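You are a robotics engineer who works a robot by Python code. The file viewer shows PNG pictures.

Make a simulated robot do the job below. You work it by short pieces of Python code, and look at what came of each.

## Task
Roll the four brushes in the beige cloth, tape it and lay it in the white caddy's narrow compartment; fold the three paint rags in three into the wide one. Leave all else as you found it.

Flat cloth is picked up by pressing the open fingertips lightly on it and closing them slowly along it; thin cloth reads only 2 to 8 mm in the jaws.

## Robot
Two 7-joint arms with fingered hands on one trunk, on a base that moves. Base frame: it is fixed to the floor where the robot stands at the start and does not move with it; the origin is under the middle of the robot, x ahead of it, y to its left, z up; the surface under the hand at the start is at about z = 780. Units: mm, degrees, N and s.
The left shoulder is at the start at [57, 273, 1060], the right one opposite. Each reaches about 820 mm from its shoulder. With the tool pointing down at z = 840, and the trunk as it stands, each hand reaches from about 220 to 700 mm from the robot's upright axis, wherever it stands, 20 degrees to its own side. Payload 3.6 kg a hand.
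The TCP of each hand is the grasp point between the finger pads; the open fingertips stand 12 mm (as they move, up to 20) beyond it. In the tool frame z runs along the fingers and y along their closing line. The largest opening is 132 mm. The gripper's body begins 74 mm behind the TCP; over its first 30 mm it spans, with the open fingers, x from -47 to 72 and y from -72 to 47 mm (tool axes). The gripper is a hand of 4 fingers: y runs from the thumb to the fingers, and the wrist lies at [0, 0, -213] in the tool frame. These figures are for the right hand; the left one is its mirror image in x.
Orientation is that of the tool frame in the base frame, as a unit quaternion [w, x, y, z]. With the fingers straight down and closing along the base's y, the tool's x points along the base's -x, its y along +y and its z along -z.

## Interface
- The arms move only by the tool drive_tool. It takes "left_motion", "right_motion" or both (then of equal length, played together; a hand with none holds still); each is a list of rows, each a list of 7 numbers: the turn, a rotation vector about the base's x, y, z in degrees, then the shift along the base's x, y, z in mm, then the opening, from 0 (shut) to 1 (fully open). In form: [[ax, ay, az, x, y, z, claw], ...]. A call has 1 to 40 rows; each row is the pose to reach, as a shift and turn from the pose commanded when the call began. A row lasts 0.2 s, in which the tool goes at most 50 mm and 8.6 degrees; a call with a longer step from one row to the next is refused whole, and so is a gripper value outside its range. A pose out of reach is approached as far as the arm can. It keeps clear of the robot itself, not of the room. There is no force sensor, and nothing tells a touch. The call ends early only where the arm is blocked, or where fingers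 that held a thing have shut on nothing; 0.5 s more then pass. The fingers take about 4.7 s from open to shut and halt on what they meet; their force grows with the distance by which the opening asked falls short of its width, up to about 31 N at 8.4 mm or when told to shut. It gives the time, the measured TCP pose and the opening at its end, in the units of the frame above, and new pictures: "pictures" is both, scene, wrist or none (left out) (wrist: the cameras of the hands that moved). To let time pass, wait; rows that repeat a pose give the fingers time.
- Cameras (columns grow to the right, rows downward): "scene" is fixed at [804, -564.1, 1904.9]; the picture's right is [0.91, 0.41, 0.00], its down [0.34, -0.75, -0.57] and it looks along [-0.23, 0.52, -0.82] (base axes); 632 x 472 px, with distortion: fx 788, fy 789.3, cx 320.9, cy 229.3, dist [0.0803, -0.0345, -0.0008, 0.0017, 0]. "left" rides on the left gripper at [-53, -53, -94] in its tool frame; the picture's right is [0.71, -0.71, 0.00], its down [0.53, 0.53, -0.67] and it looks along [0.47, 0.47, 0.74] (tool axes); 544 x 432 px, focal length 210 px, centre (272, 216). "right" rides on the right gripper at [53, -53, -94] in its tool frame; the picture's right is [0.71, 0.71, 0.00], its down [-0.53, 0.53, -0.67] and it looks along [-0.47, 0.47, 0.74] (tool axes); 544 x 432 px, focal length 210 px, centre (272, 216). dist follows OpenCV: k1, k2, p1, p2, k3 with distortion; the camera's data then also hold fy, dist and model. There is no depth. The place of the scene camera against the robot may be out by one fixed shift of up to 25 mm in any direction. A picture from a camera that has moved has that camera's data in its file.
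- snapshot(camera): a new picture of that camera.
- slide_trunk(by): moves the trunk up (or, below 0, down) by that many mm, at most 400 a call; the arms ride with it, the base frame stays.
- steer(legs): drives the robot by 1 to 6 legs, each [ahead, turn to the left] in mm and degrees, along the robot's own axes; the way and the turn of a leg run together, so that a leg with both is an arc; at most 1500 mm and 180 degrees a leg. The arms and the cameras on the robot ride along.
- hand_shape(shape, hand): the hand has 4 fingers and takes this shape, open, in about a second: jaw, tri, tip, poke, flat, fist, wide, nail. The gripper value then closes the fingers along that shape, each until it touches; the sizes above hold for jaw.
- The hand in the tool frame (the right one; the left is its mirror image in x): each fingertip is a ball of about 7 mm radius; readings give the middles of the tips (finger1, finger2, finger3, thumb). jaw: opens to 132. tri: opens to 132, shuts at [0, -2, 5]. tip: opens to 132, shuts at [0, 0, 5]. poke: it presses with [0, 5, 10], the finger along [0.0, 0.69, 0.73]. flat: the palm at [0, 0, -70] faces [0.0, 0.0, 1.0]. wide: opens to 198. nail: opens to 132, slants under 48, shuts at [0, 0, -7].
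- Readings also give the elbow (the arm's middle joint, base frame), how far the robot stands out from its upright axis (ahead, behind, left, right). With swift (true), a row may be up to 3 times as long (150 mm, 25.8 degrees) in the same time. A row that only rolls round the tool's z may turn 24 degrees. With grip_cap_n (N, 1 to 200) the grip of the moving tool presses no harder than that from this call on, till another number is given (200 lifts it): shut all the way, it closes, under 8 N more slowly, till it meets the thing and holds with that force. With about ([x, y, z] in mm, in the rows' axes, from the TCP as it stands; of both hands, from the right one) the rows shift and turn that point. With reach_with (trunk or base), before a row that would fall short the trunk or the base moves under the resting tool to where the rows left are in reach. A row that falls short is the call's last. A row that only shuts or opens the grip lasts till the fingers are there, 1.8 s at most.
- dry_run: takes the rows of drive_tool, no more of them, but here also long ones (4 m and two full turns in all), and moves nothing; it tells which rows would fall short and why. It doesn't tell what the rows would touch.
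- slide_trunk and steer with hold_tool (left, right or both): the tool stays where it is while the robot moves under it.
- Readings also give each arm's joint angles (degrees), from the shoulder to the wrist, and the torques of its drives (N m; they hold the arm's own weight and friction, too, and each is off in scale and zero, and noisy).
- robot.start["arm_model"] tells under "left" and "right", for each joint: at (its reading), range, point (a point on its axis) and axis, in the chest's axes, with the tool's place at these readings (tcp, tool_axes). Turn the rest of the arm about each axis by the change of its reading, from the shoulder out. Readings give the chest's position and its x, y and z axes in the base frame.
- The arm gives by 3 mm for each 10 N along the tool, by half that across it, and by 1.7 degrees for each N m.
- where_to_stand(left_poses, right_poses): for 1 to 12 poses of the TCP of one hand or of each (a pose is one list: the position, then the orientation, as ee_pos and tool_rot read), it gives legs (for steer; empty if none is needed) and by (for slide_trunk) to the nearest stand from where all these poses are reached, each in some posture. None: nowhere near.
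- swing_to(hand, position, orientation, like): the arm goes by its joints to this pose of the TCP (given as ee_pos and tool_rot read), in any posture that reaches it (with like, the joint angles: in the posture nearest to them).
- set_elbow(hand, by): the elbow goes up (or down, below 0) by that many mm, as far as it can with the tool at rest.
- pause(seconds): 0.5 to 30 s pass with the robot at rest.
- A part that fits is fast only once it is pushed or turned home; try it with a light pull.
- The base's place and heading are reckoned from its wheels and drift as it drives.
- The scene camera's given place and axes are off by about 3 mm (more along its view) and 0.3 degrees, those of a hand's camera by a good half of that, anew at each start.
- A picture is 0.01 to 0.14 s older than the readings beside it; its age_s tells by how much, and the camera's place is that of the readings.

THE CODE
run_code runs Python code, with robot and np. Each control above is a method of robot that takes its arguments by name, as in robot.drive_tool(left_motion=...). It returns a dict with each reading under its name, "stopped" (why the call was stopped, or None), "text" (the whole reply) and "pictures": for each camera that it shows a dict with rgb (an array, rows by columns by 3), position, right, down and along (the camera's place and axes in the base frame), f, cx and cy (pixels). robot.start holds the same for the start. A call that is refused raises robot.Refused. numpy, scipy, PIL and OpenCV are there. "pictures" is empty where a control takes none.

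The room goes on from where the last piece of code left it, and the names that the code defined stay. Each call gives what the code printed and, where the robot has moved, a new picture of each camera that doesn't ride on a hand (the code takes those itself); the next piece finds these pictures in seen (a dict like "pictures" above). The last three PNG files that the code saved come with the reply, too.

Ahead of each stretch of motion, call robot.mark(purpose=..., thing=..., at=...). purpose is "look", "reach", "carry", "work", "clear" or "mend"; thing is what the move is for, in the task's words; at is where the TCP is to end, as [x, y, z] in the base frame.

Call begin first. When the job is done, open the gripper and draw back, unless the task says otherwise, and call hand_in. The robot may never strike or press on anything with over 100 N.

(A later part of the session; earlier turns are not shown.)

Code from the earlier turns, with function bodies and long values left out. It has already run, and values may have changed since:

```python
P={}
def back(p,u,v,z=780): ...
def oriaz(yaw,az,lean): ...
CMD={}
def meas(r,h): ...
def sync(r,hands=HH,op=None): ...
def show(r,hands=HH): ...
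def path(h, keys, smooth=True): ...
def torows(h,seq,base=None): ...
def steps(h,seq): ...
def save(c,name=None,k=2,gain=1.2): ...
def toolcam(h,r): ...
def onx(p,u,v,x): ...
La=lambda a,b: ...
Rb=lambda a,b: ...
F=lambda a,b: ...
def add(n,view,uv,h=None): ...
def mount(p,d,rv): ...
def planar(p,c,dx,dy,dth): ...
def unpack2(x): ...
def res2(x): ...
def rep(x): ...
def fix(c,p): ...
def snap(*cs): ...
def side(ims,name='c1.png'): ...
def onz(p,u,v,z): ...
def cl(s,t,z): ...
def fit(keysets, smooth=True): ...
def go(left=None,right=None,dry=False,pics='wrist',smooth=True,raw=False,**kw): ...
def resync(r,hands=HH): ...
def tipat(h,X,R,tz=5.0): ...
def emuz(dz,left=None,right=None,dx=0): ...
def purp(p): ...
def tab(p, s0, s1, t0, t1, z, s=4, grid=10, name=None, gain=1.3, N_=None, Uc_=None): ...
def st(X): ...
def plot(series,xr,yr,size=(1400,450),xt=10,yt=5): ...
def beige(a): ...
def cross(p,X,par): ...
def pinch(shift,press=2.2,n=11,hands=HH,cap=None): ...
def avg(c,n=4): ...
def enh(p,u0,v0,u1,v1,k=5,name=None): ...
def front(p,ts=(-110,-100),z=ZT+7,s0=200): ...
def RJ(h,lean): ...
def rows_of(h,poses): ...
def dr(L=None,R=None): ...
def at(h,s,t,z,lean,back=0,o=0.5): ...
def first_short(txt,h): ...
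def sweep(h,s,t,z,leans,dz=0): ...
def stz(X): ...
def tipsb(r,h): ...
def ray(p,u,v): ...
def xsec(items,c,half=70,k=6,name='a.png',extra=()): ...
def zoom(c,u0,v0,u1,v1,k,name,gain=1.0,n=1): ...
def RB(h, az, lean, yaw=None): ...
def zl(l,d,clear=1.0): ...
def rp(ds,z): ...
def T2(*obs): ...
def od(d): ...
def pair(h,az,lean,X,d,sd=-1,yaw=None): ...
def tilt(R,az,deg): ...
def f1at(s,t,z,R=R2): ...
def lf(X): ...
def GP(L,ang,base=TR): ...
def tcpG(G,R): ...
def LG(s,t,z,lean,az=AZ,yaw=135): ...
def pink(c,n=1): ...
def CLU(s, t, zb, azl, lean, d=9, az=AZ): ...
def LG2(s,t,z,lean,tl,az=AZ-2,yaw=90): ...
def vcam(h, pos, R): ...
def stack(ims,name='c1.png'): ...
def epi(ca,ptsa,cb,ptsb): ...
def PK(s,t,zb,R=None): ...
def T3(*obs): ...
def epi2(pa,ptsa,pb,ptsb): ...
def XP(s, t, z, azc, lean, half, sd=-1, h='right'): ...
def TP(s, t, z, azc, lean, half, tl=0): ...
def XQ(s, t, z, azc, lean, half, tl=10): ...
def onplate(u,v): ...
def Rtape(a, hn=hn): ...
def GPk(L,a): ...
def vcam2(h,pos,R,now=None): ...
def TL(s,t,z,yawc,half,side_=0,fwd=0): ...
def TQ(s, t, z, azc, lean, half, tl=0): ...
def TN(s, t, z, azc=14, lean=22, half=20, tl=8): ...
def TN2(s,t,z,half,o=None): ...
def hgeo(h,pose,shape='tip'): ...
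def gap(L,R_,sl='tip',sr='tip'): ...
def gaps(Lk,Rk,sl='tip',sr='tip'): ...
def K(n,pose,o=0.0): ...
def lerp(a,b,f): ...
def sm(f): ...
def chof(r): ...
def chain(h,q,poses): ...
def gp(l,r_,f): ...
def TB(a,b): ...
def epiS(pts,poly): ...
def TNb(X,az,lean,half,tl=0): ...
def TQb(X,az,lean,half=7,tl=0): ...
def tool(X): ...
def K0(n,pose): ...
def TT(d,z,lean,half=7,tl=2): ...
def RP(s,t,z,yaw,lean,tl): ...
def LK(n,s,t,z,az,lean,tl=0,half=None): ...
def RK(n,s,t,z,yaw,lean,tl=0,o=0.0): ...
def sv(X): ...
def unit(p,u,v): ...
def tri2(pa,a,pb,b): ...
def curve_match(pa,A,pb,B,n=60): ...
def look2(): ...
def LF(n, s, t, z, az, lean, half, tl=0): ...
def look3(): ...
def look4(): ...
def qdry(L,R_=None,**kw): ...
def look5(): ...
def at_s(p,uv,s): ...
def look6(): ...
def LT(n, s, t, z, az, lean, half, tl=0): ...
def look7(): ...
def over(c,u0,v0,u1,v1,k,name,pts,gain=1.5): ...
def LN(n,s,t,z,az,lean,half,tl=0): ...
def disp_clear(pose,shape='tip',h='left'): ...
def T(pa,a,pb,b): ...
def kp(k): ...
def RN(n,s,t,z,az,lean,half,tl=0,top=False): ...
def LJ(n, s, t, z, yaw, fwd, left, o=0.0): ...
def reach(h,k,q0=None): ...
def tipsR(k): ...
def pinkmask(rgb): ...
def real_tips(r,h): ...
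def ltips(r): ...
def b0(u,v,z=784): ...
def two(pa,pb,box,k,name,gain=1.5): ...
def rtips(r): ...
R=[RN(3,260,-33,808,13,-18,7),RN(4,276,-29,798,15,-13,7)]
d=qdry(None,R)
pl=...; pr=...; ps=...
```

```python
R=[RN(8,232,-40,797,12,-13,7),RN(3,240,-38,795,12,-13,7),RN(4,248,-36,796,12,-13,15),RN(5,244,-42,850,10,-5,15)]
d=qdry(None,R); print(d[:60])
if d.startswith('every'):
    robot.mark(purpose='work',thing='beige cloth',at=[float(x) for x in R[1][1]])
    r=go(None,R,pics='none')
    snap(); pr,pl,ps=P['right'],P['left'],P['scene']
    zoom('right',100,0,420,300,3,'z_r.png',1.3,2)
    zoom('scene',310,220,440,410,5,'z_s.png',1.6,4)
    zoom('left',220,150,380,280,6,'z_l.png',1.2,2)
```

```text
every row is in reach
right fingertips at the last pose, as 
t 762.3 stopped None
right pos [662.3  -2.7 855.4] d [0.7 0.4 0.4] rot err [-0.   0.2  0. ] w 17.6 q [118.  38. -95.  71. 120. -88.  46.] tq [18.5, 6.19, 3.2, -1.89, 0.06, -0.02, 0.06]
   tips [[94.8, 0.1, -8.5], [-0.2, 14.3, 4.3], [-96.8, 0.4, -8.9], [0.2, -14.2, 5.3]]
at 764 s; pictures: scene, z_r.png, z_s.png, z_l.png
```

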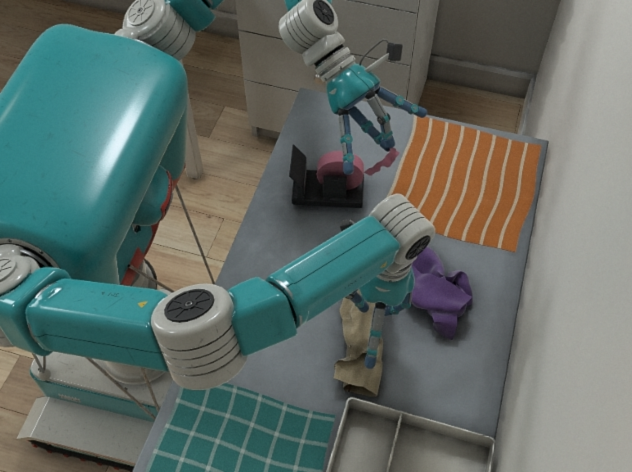

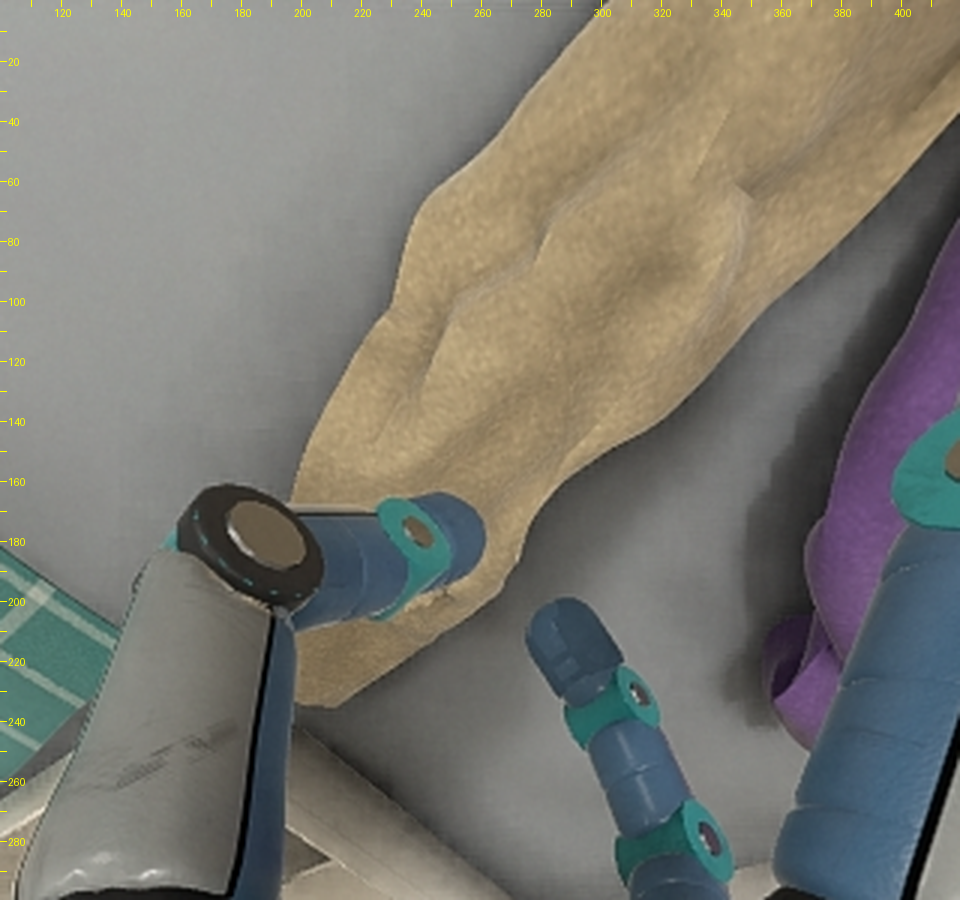

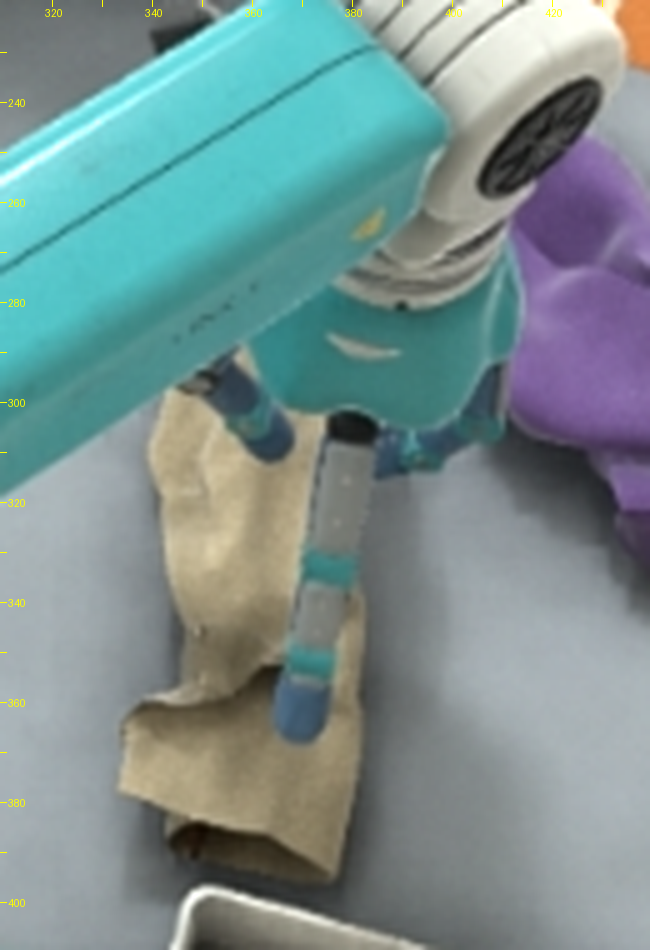

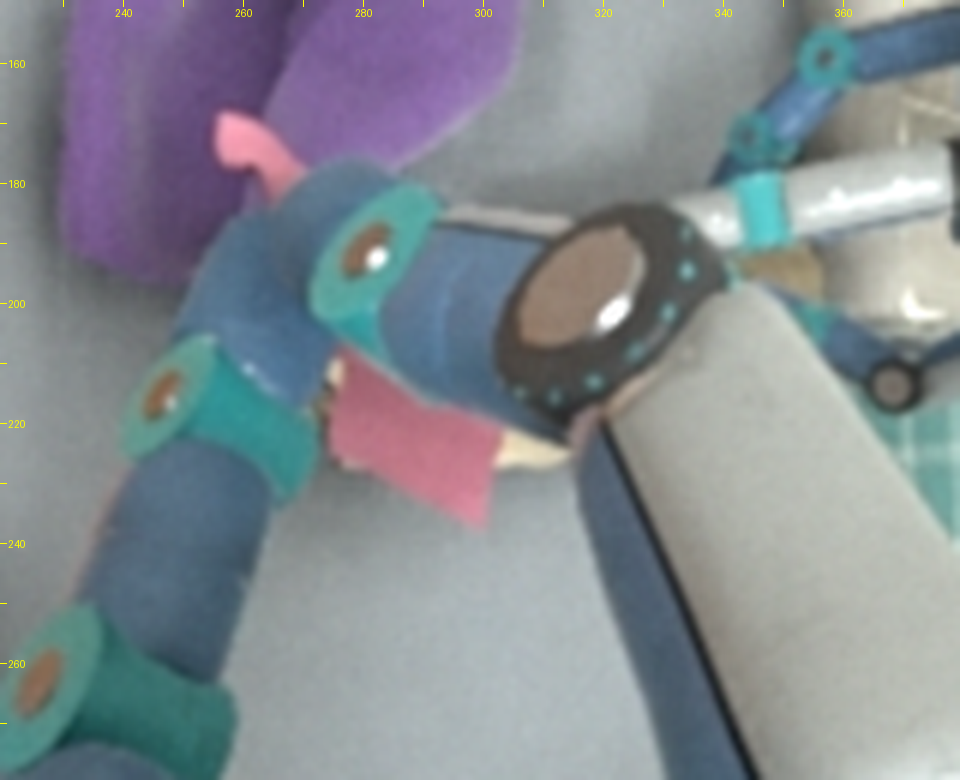

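```python
print('near',[np.round(sv(back(pr,u,v,794)))[:2].tolist() for u,v in [(302,0),(262,50),(241,68),(229,103),(208,135),(197,165)]])
print('far',[np.round(sv(back(pr,u,v,794)))[:2].tolist() for u,v in [(418,40),(357,100),(320,138),(288,156),(268,195),(213,235)]])
print('crease',[np.round(sv(back(pr,u,v,803)))[:2].tolist() for u,v in [(320,42),(278,88),(250,103),(238,138)]])
print('ridge',[np.round(sv(back(pr,u,v,803)))[:2].tolist() for u,v in [(350,70),(335,108),(296,143)]])
print('scene near',[np.round(sv(back(ps,u,v,794)))[:2].tolist() for u,v in [(339,310),(342,325),(345,345),(334,365),(334,378),(343,388),(348,390),(376,396),(382,345)]])
print(T(pr,(241,68),ps,(339,310)),T(pr,(250,103),ps,(348,318)))
zoom('scene',325,285,395,402,9,'z_s.png',1.8,8)
zoom('right',170,0,420,240,4,'z_r.png',1.4,6)
```

```text
near [[180.0, 17.0], [185.0, -13.0], [184.0, -29.0], [195.0, -49.0], [202.0, -76.0], [214.0, -102.0]]
far [[232.0, 62.0], [242.0, 23.0], [250.0, -8.0], [249.0, -35.0], [270.0, -70.0], [279.0, -149.0]]
crease [[201.0, 16.0], [206.0, -15.0], [202.0, -34.0], [215.0, -56.0]]
ridge [[222.0, 24.0], [235.0, 9.0], [241.0, -23.0]]
scene near [[189.0, -31.0], [201.0, -55.0], [215.0, -87.0], [208.0, -125.0], [215.0, -145.0], [232.0, -156.0], [240.0, -157.0], [283.0, -154.0], [270.0, -70.0]]
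(array([186.3, -29.3, 790.9]), np.float64(4.0)) (array([204.6, -37.7, 788.2]), np.float64(2.5))
at 764 s; pictures: z_s.png, z_r.png
```

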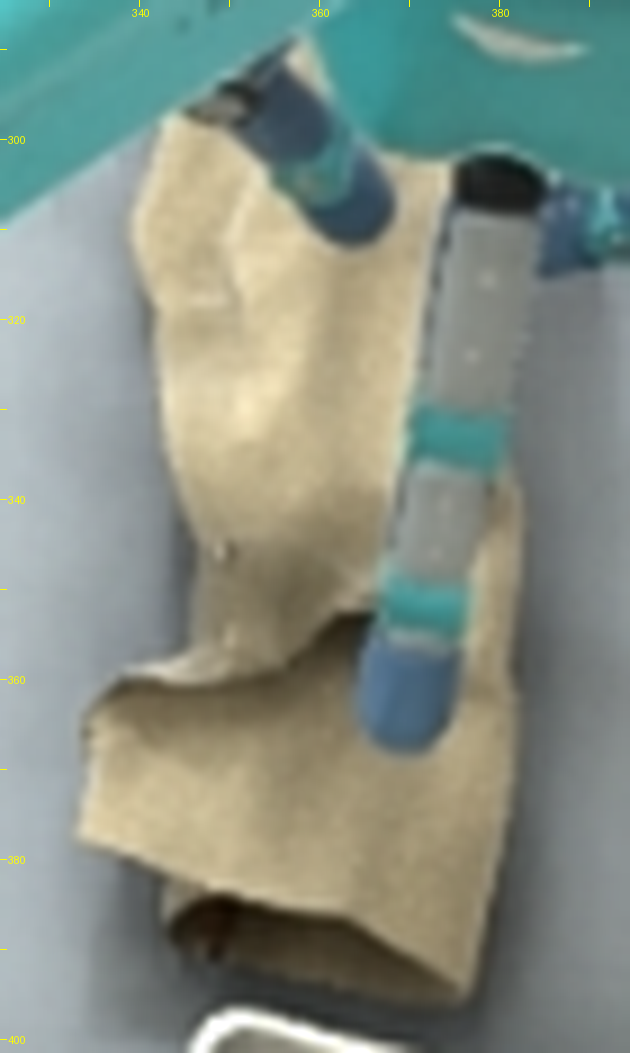

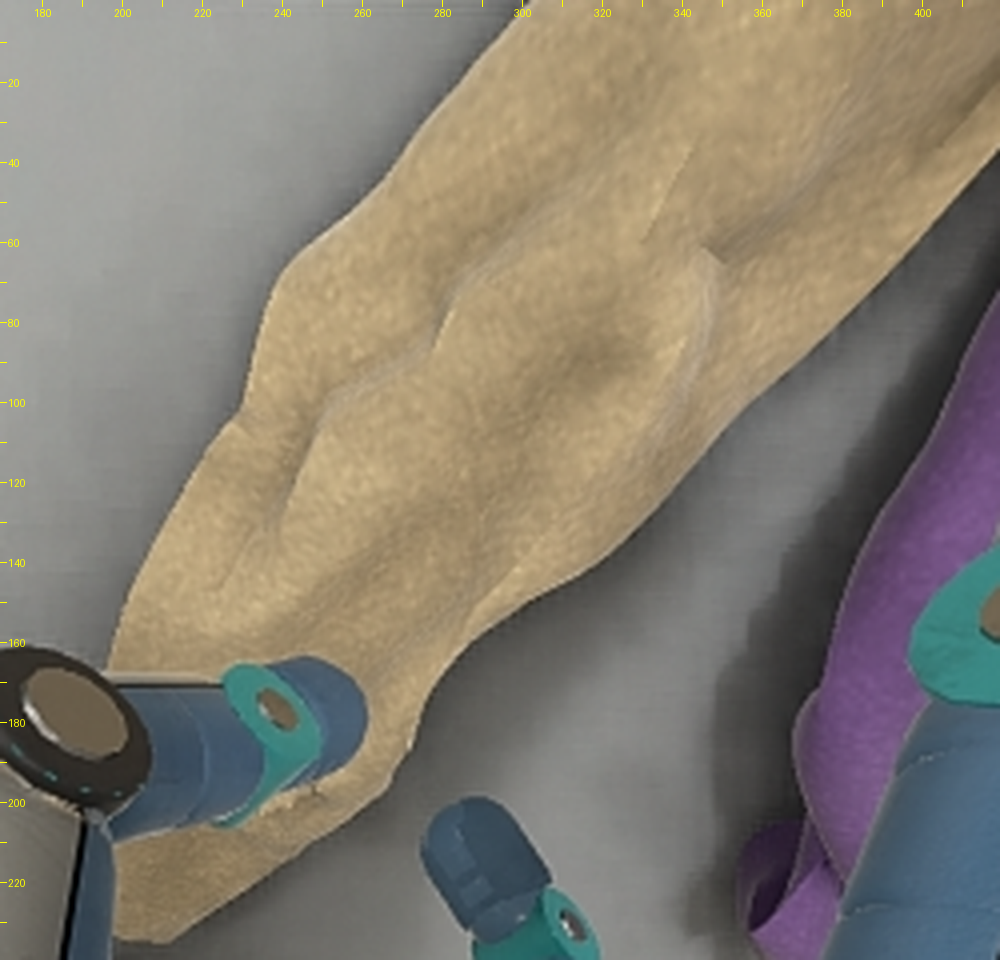

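```python
R=[RN(5,219,-39,828,12,12,24.5),RN(4,218,-39,800,12,13,24.5),RN(2,218,-39,796.5,12,13,24.5)]
d=qdry(None,R); print(d[:60])
if d.startswith('every'):
    robot.mark(purpose='work',thing='beige cloth',at=[float(x) for x in R[-1][1]])
    r=go(None,R,pics='none')
    snap(); pr,pl,ps=P['right'],P['left'],P['scene']
    zoom('right',140,40,400,300,4,'z_r.png',1.3,2)
    zoom('scene',300,220,430,410,5,'z_s.png',1.6,4)
    print([np.round(sv(x),1).tolist() for x in rtips(r)])
```

```text
every row is in reach
right fingertips at the last pose, as 
t 766.2 stopped None
right pos [633.8  -3.9 801.7] d [-0.1 -0.4  0.3] rot err [-0.   0.3 -0.1] w 35.5 q [ 119.   47. -100.  101.  100.  -66.   68.] tq [16.07, 4.18, 3.34, -1.43, -0.07, 0.08, 0.1]
   tips [[94.8, 0.1, -8.5], [-0.1, 23.7, 5.6], [-96.8, 0.4, -8.9], [-0.1, -23.8, 4.8]]
[[195.5, 52.8, 810.2], [240.6, -34.7, 801.4], [235.1, -134.7, 810.3], [195.1, -44.2, 791.8]]
at 766 s; pictures: scene, z_r.png, z_s.png
```

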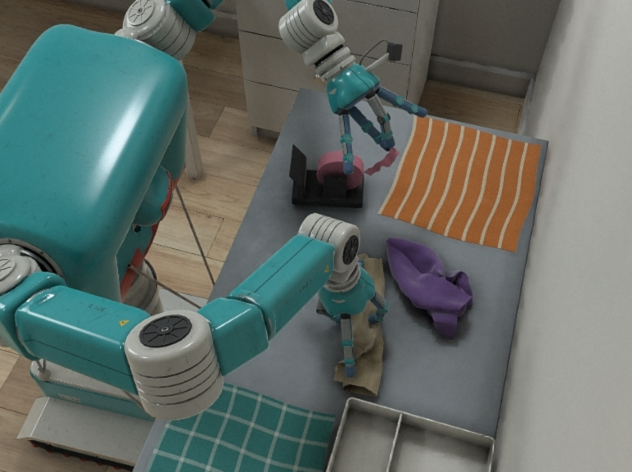

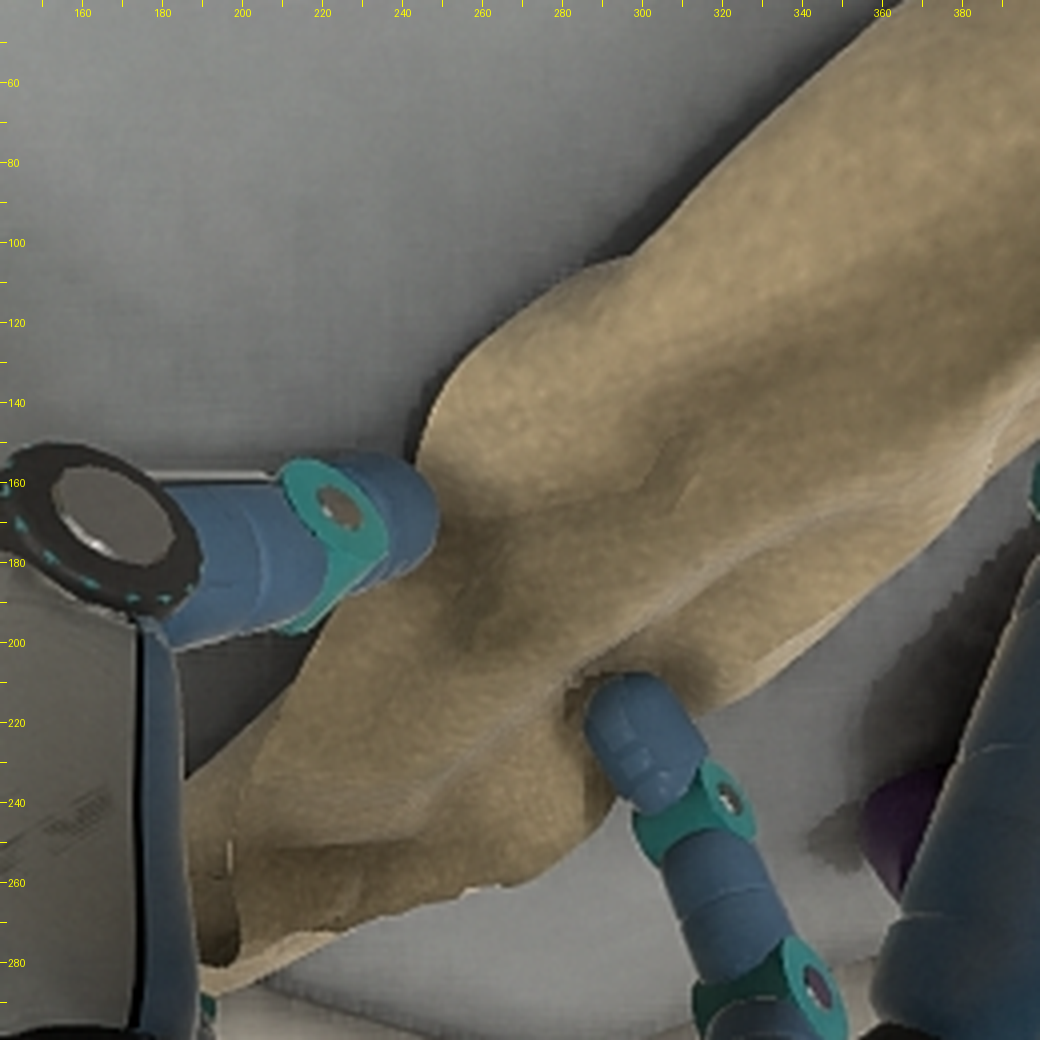

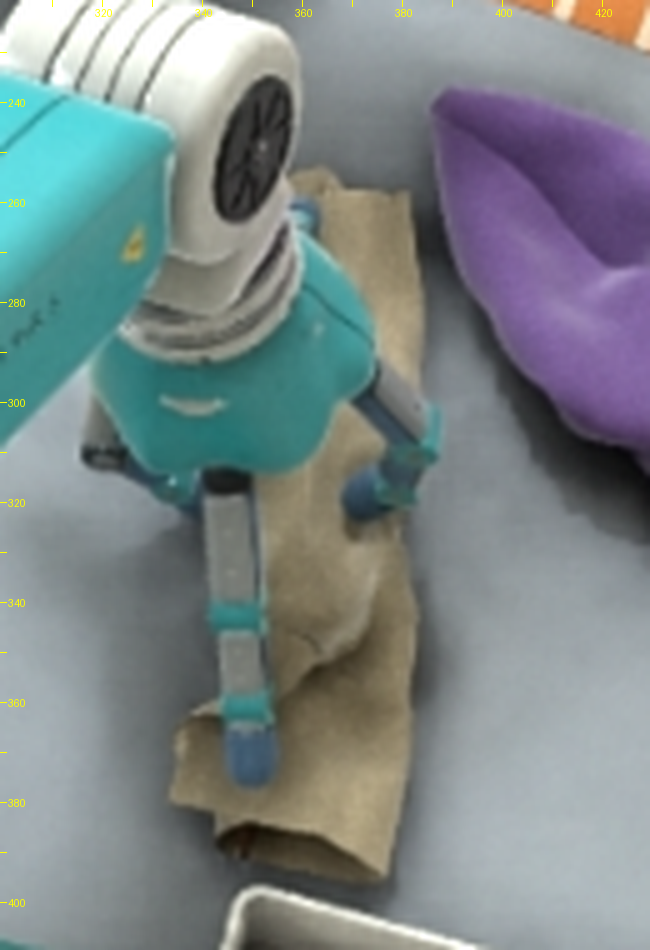

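```python
R=[RN(2,217,-39,800,12,7,24.5),RN(2,220,-39,796,12,6,22),RN(3,220,-39,797.5,12,6,14),RN(2,220,-39,800,12,6,9),RN(2,220,-39,802,12,6,7),RN(2,220,-39,802,12,6,7)]
r=go(None,R,pics='none',grip_cap_n=20,smooth=False)
snap(); pr,pl,ps=P['right'],P['left'],P['scene']
zoom('right',140,40,400,300,4,'z_r.png',1.3,2)
zoom('scene',300,220,430,410,5,'z_s.png',1.6,4)
tp=rtips(r); print([np.round(sv(x),1).tolist() for x in tp],np.linalg.norm(tp[1]-tp[3]))
```

```text
t 769.5 stopped None
right pos [636.2  -2.9 807.2] d [-0.3  0.2  0.2] rot err [-0.1 -0.  -0.1] w 10.1 q [117.  44. -97.  93. 108. -72.  60.] tq [16.64, 4.88, 3.69, -1.75, -0.01, 0.12, 0.05]
   tips [[77.9, -0.1, 3.0], [-0.1, 7.3, 2.5], [-76.0, 0.4, 3.8], [0.4, -5.2, 2.0]]
[[203.4, 37.4, 804.1], [226.6, -37.4, 805.5], [235.6, -113.1, 803.5], [214.3, -39.5, 804.7]] 12.519984025548888
at 770 s; pictures: scene, z_r.png, z_s.png
```

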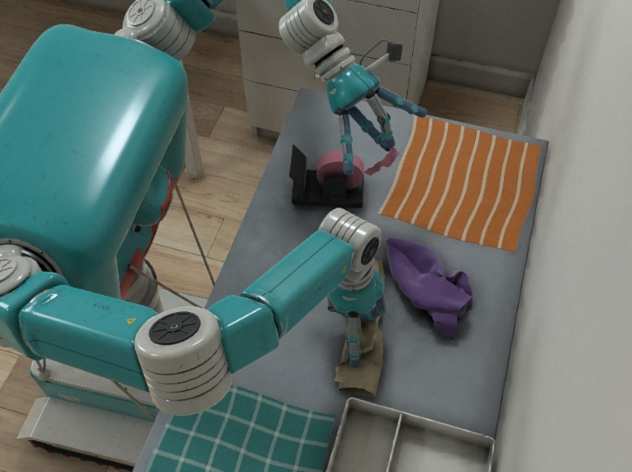

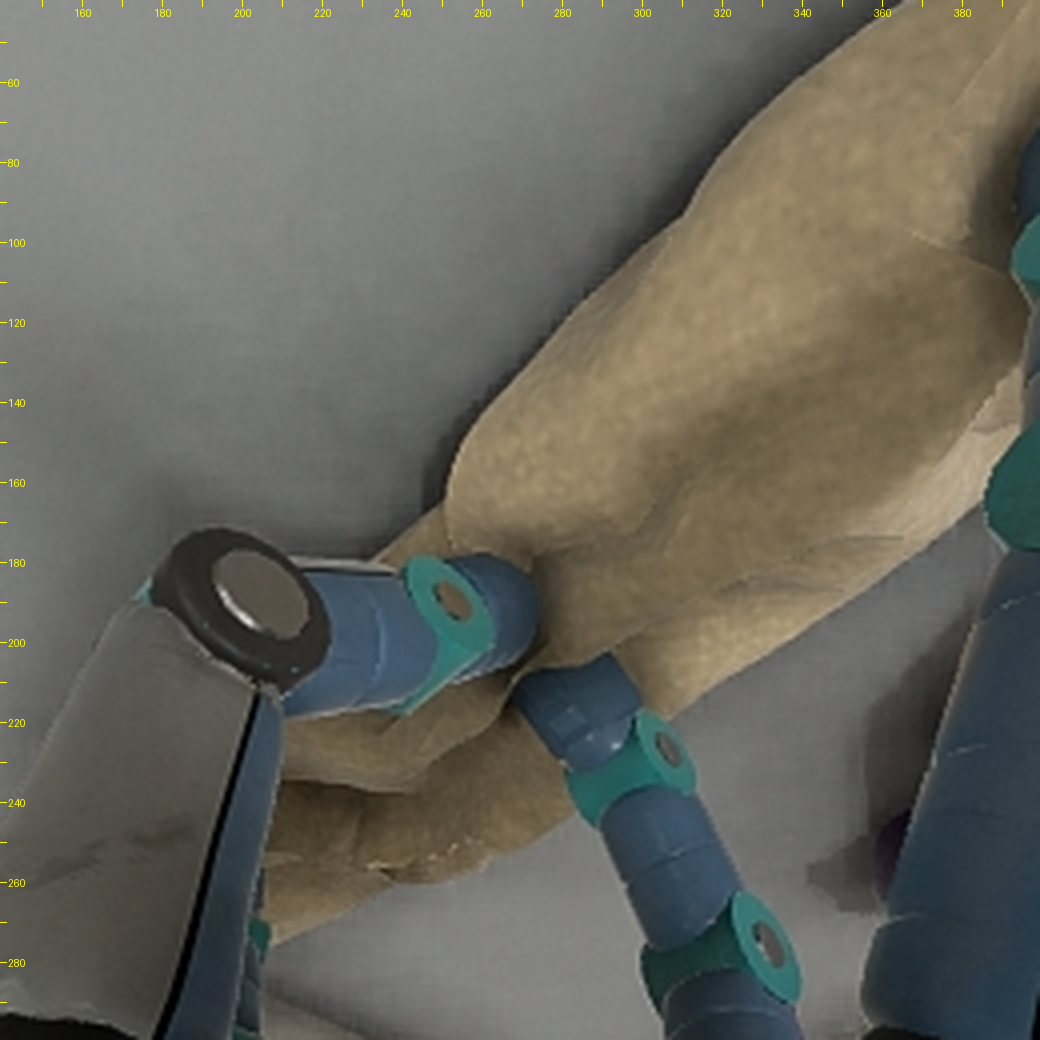

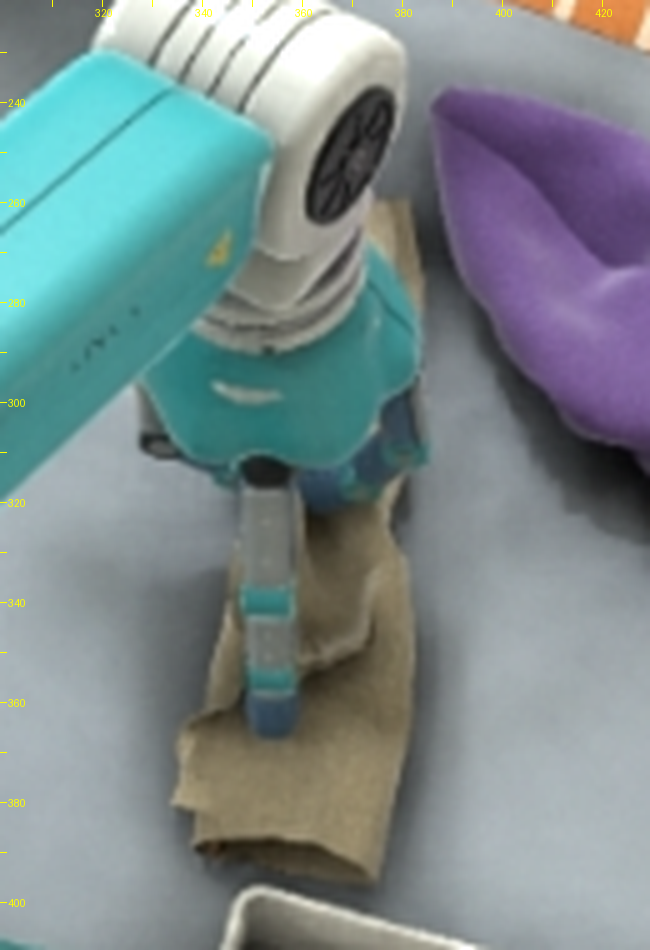

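```python
R=[RN(4,224,-38,816,12,0,7),RN(5,238,-35,804,12,-10,7)]
r=go(None,R,pics='none')
snap(); pr,pl,ps=P['right'],P['left'],P['scene']
zoom('right',140,0,420,300,3,'z_r.png',1.3,2)
zoom('scene',300,220,430,410,5,'z_s.png',1.6,4)
tp=rtips(r); print([np.round(sv(x),1).tolist() for x in tp],np.linalg.norm(tp[1]-tp[3]))
```

```text
t 771.9 stopped None
right pos [655.6   3.7 809.6] d [0.4 0.4 0.7] rot err [-0.1 -0.1 -0.2] w 10.1 q [113.  34. -94.  67. 120. -88.  44.] tq [18.84, 5.72, 3.14, -1.51, -0.02, 0.03, 0.04]
   tips [[75.0, -0.6, 4.0], [-0.1, 7.3, 2.5], [-76.0, 0.4, 3.8], [0.4, -5.2, 2.0]]
[[222.6, 38.7, 805.6], [245.9, -33.2, 805.9], [254.6, -108.9, 806.0], [233.8, -35.2, 808.5]] 12.51998402554896
at 772 s; pictures: scene, z_r.png, z_s.png
```

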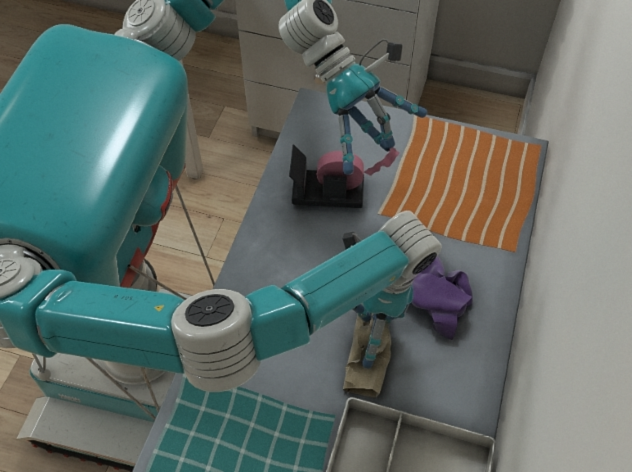

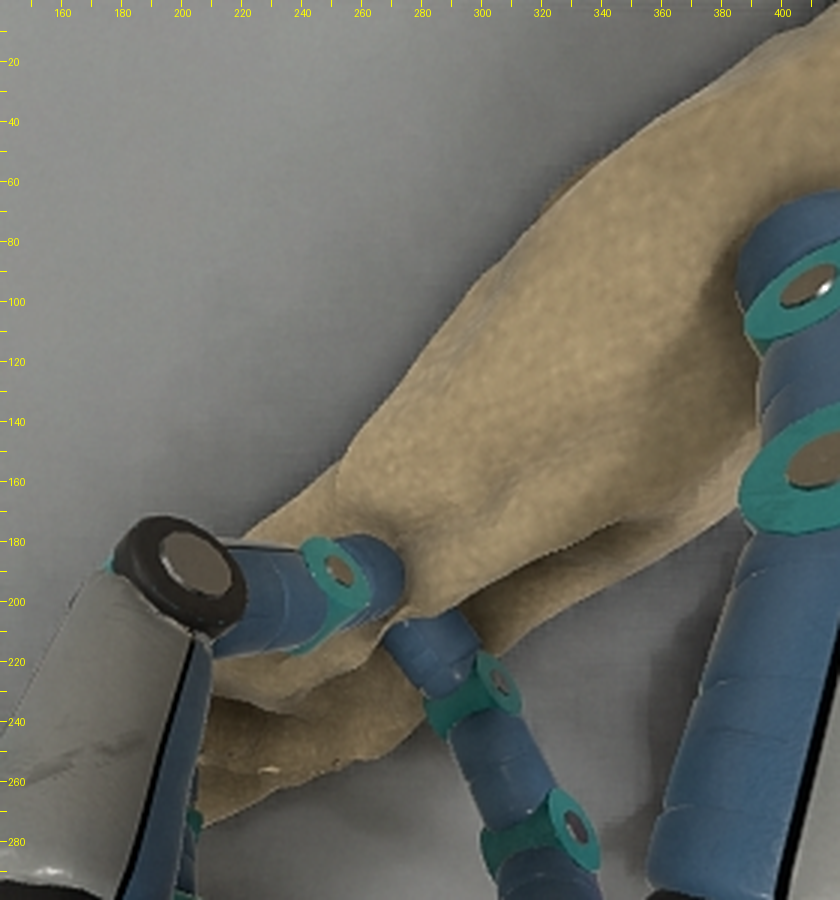

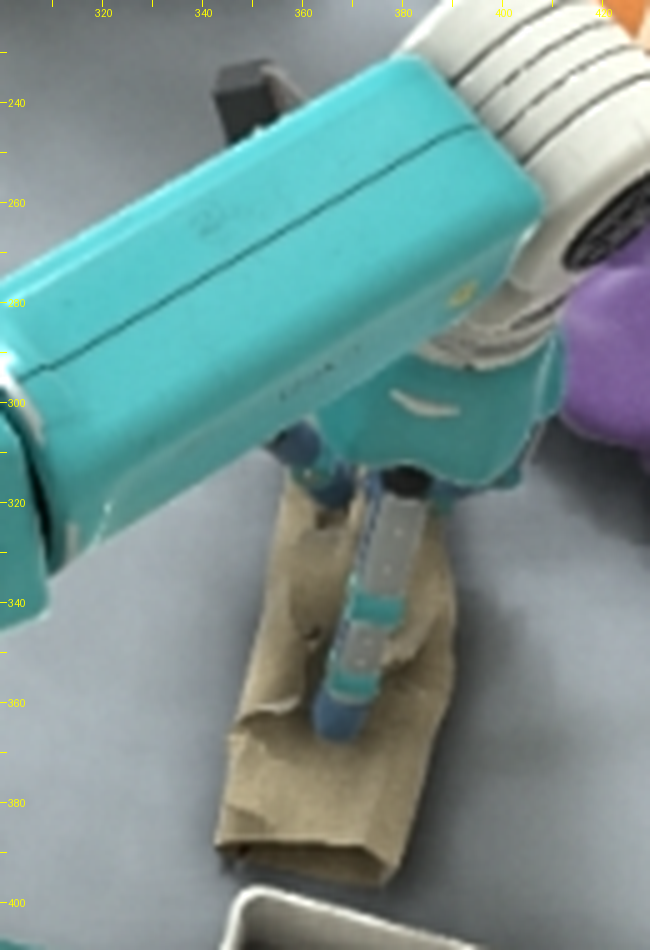

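```python
snap(); pr,pl,ps=P['right'],P['left'],P['scene']
print({h:(np.round(sv(CMD[h][0]),1).tolist(),CMD[h][2]) for h in CMD})
print('near R',[np.round(sv(back(pr,u,v,792)))[:2].tolist() for u,v in [(405,10),(330,62),(300,92),(253,152),(220,178)]])
print('far R',[np.round(sv(back(pr,u,v,792)))[:2].tolist() for u,v in [(385,172),(305,216),(268,250),(208,273)]])
print('scene near',[np.round(sv(back(ps,u,v,792)))[:2].tolist() for u,v in [(356,316),(352,340),(346,364),(343,390)]])
print('scene hem',[np.round(sv(back(ps,u,v,802)))[:2].tolist() for u,v in [(362,322),(358,335),(360,346),(358,360)]])
print('scene far',[np.round(sv(back(ps,u,v,792)))[:2].tolist() for u,v in [(388,325),(391,352),(378,395)]])
zoom('scene',335,295,405,402,9,'z_s.png',1.8,8)
zoom('right',190,0,420,280,4,'z_r.png',1.4,6)
```

```text
{'left': ([196.3, 186.9, 970.8], 0.0), 'right': ([238.8, -34.8, 808.9], 0.0)}
near R [[200.0, 50.0], [199.0, 19.0], [202.0, 2.0], [214.0, -35.0], [217.0, -63.0]]
far R [[262.0, 24.0], [268.0, -30.0], [284.0, -70.0], [284.0, -136.0]]
scene near [[218.0, -32.0], [223.0, -75.0], [225.0, -117.0], [233.0, -159.0]]
scene hem [[230.0, -45.0], [231.0, -69.0], [239.0, -86.0], [242.0, -109.0]]
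scene far [[270.0, -32.0], [286.0, -76.0], [285.0, -151.0]]
at 772 s; pictures: z_s.png, z_r.png
```

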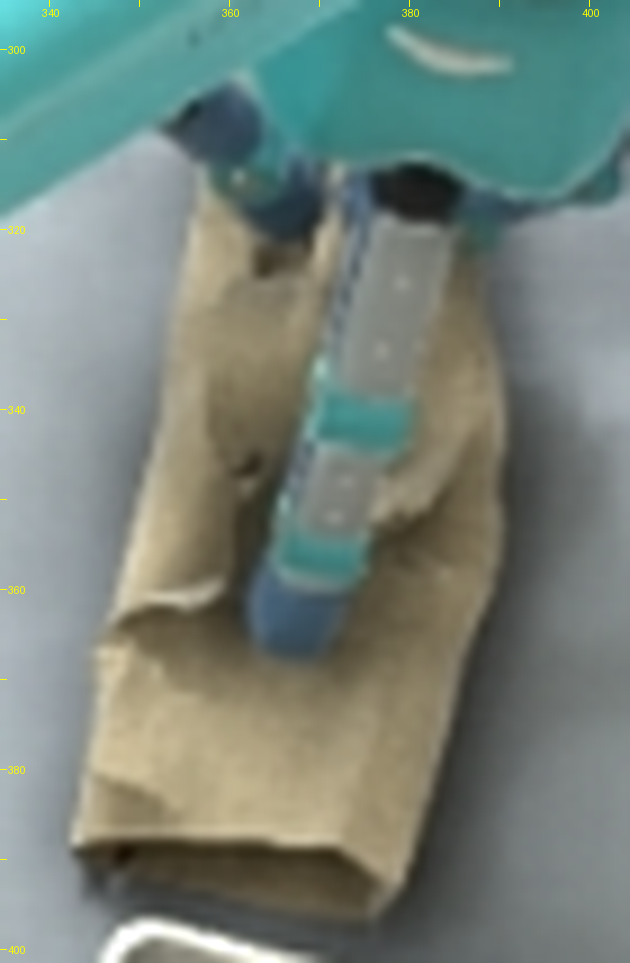

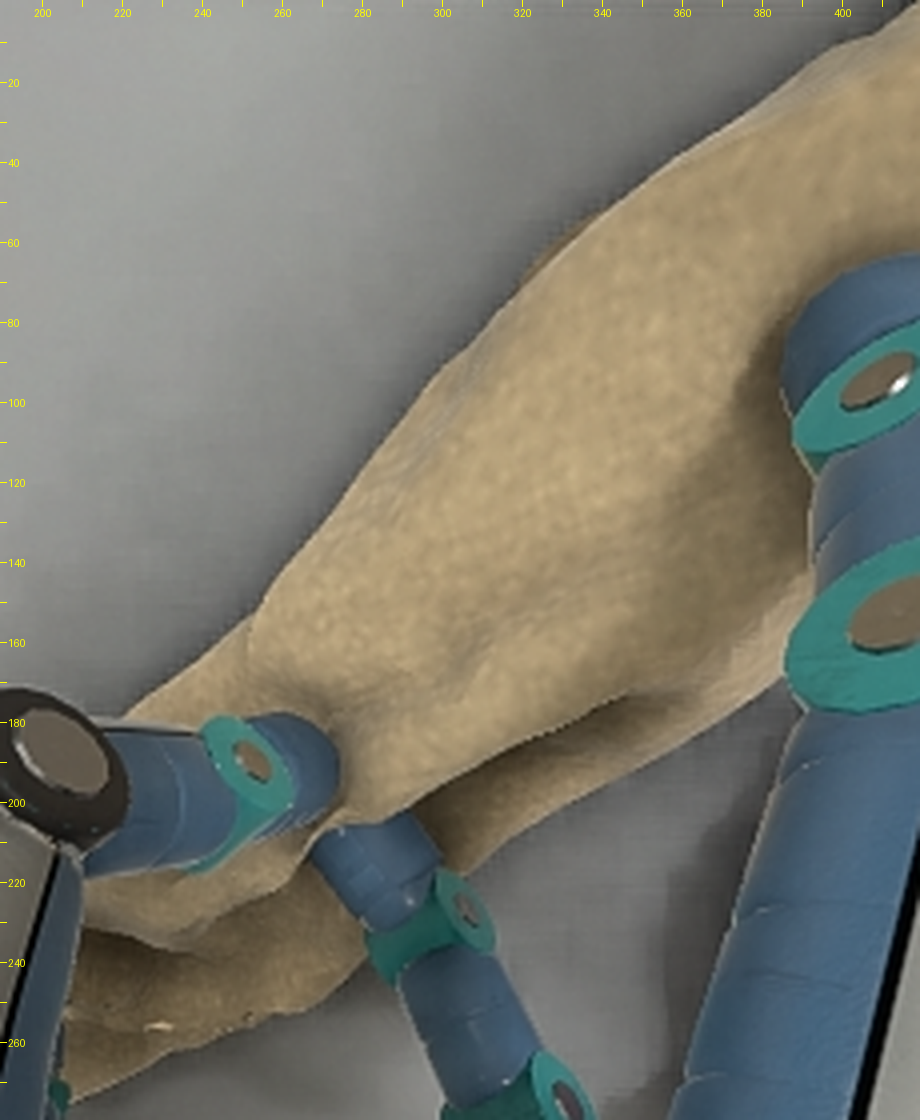

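```python
R=[RN(4,234,-36,826,12,-4,7),RN(7,196,-45,826,11,4,7),RN(3,208,-43,822,11,-2,7),RN(5,225,-39,803,11,-14,7)]
d=qdry(None,R); print(d[:60])
if d.startswith('every'):
    robot.mark(purpose='work',thing='beige cloth',at=[float(x) for x in R[-1][1]])
    r=go(None,R,pics='none')
    snap(); pr,pl,ps=P['right'],P['left'],P['scene']
    zoom('right',140,0,420,300,3,'z_r.png',1.3,2)
    zoom('scene',300,220,430,410,5,'z_s.png',1.6,4)
    tp=rtips(r); print([np.round(sv(x),1).tolist() for x in tp],np.linalg.norm(tp[1]-tp[3]))
```

```text
every row is in reach
right fingertips at the last pose, as 
t 776.2 stopped None
right pos [643.4  -2.2 808.1] d [ 0.3 -0.2  0.2] rot err [-0.2  0.   0.1] w 10.1 q [113.  34. -95.  67. 123. -91.  44.] tq [17.77, 5.68, 3.39, -1.77, 0.14, -0.07, 0.02]
   tips [[75.0, -0.6, 4.0], [-0.1, 7.3, 2.5], [-76.5, -0.2, 3.9], [0.4, -5.2, 2.0]]
[[210.5, 34.3, 804.1], [232.8, -37.9, 803.9], [240.1, -114.3, 804.7], [221.0, -39.7, 807.4]] 12.519984025548865
at 777 s; pictures: scene, z_r.png, z_s.png
```

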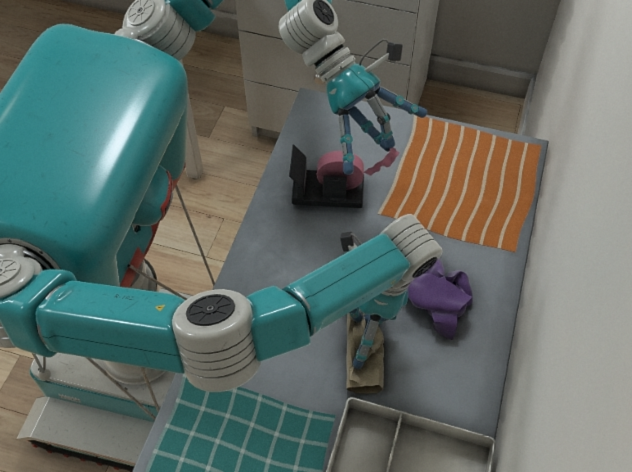

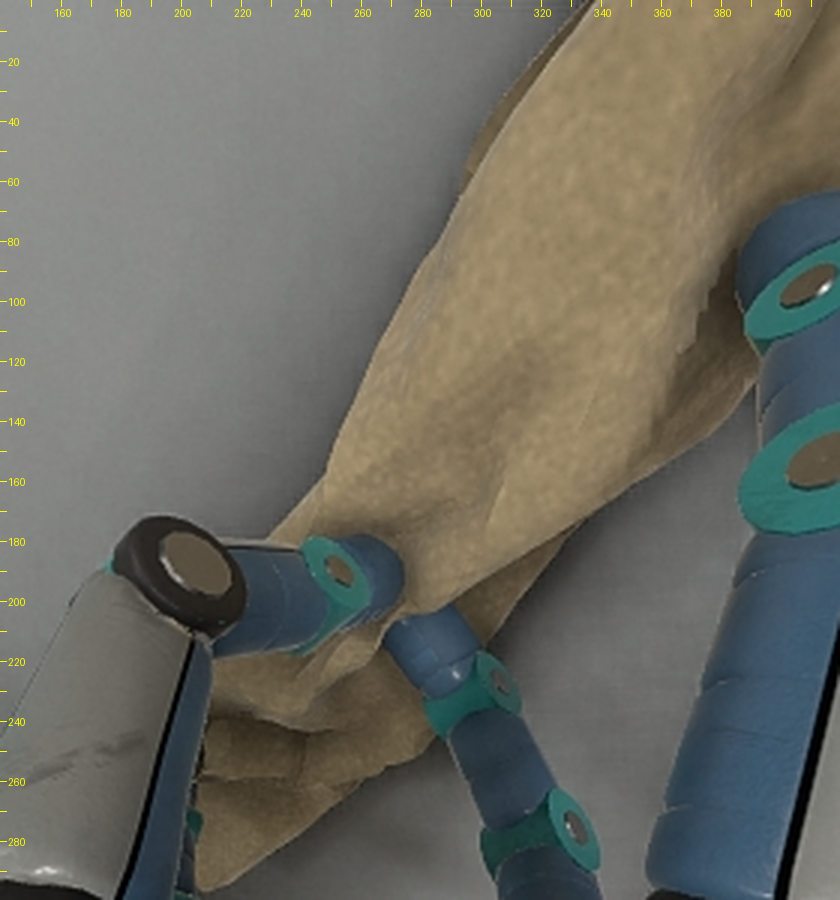

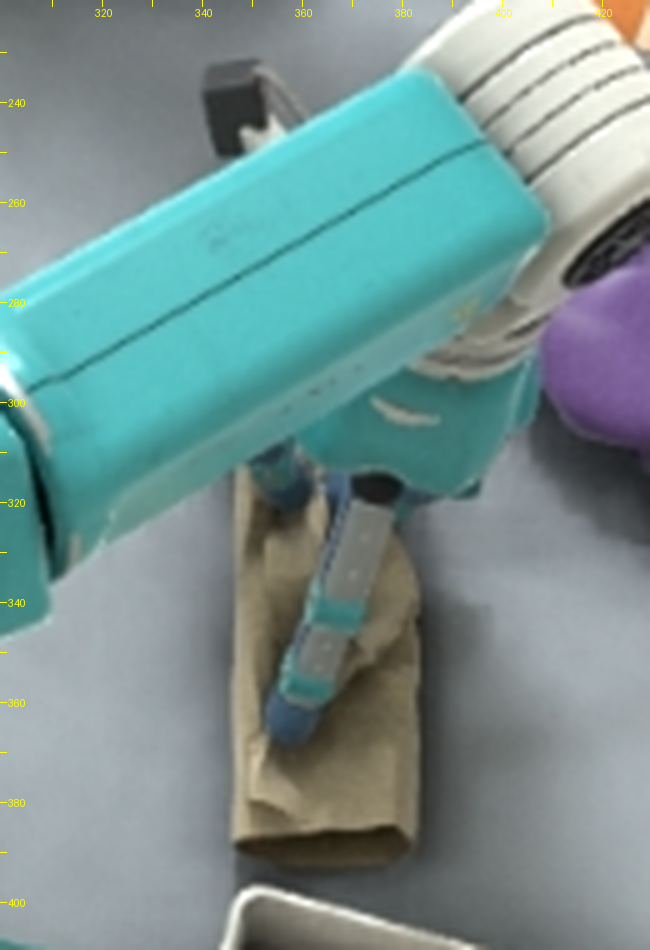

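```python
R=[RN(3,234,-37,798,13,-18,7),RN(3,239,-36,793,14,-21,7)]
d=qdry(None,R); print(d[:60])
if d.startswith('every'):
    r=go(None,R,pics='none')
    snap(); pr,pl,ps=P['right'],P['left'],P['scene']
    zoom('right',140,0,420,300,3,'z_r.png',1.3,2)
    zoom('scene',320,280,420,410,7,'z_s.png',1.6,4)
    tp=rtips(r); print([np.round(sv(x),1).tolist() for x in tp],np.linalg.norm(tp[1]-tp[3]))
```

```text
every row is in reach
right fingertips at the last pose, as 
t 778.1 stopped None
right pos [658.1   3.7 802.3] d [0.9 0.9 4.6] rot err [ 0.   0.1 -0. ] w 10.1 q [ 110.   25.  -95.   48.  124. -101.   33.] tq [14.87, 4.34, 1.17, -0.76, 0.03, 0.04, -0.08]
   tips [[75.0, -0.6, 4.0], [-0.1, 7.3, 2.5], [-76.8, -0.5, 3.3], [0.4, -4.8, 2.6]]
[[221.7, 37.5, 798.9], [247.5, -33.4, 797.3], [258.7, -109.7, 799.3], [236.4, -35.7, 801.6]] 12.11073903607873
at 778 s; pictures: scene, z_r.png, z_s.png
```

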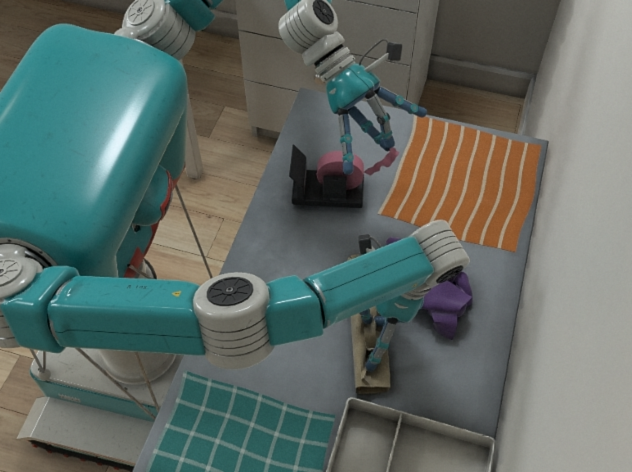

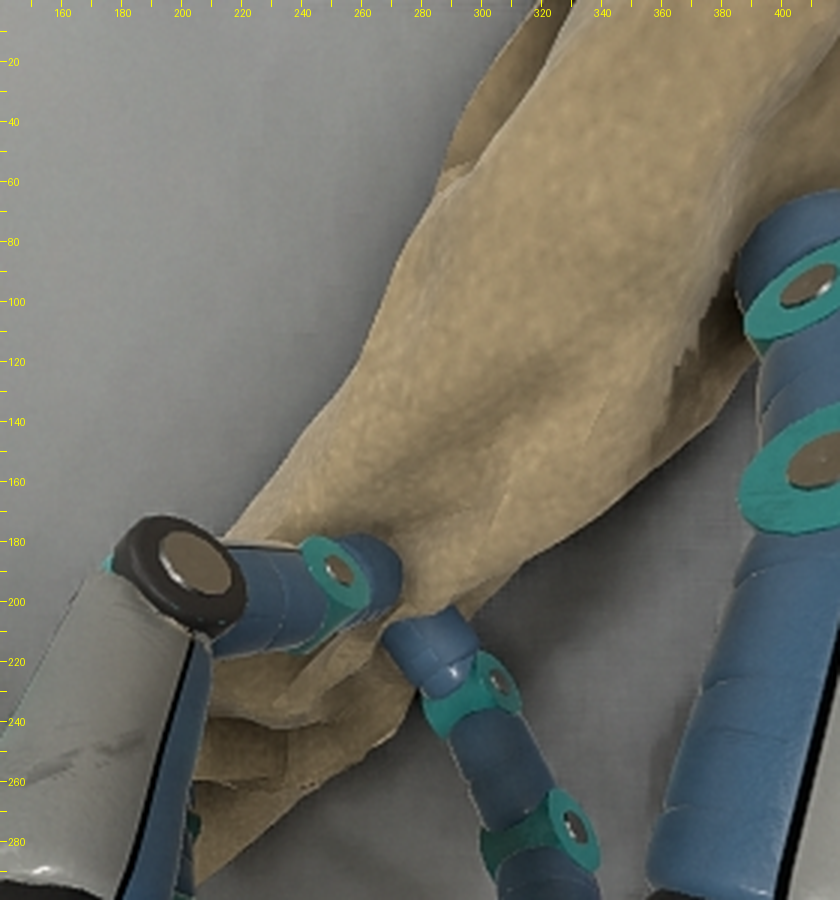

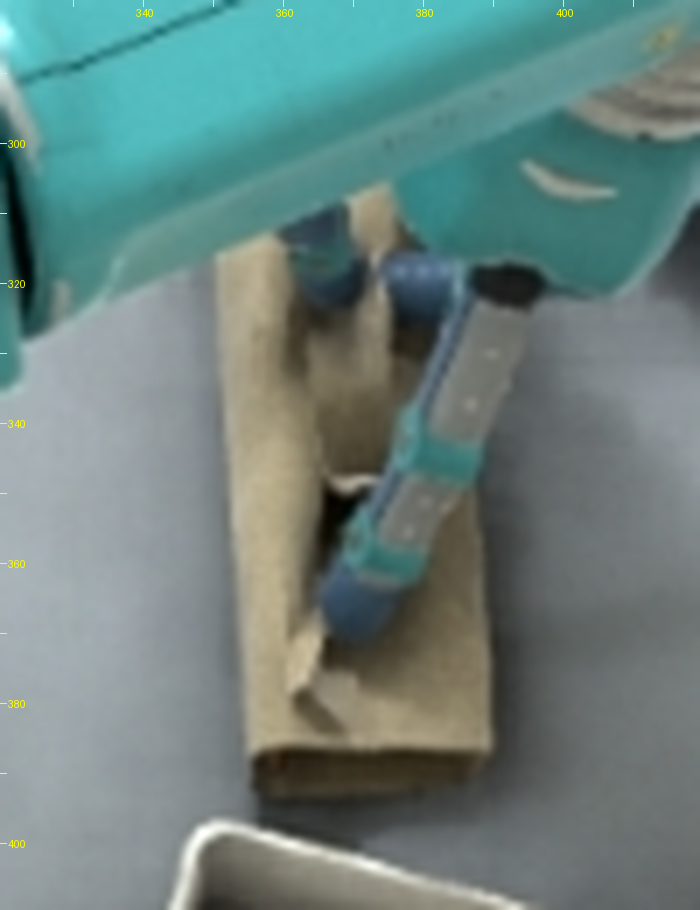

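```python
k=RK(6,240,-62,878,12,20,16,0.3)
R=[RN(1,241,-35.5,798.5,14,-21,7),RN(4,247,-34,798,14,-21,14),RN(4,252,-36,835,13,-18,14),k]
d=qdry(None,R); print(d[:60])
if d.startswith('every'):
    robot.mark(purpose='clear',thing='beige cloth',at=[float(x) for x in k[1]])
    r=go(None,R,pics='none')
    snap(); pr,pl,ps=P['right'],P['left'],P['scene']
    zoom('right',150,0,400,330,3,'z_r.png',1.3,2)
    zoom('scene',310,230,430,410,5,'z_s.png',1.6,4)
    zoom('left',220,150,380,280,6,'z_l.png',1.2,2)
```

```text
every row is in reach
right fingertips at the last pose, as 
t 781.5 stopped None
right pos [659.6 -23.7 878.3] d [ 0.2 -0.1  0.3] rot err [-0.1 -0.1 -0.2] w 38.2 q [114.  38. -95.  56. 138. -98.  73.] tq [19.59, 4.82, 3.06, -1.7, 0.35, -0.14, -0.03]
   tips [[94.0, -0.3, -7.1], [0.3, 27.2, 5.8], [-90.5, -0.4, -3.3], [0.2, -27.5, 5.0]]
at 781 s; pictures: scene, z_r.png, z_s.png, z_l.png
```

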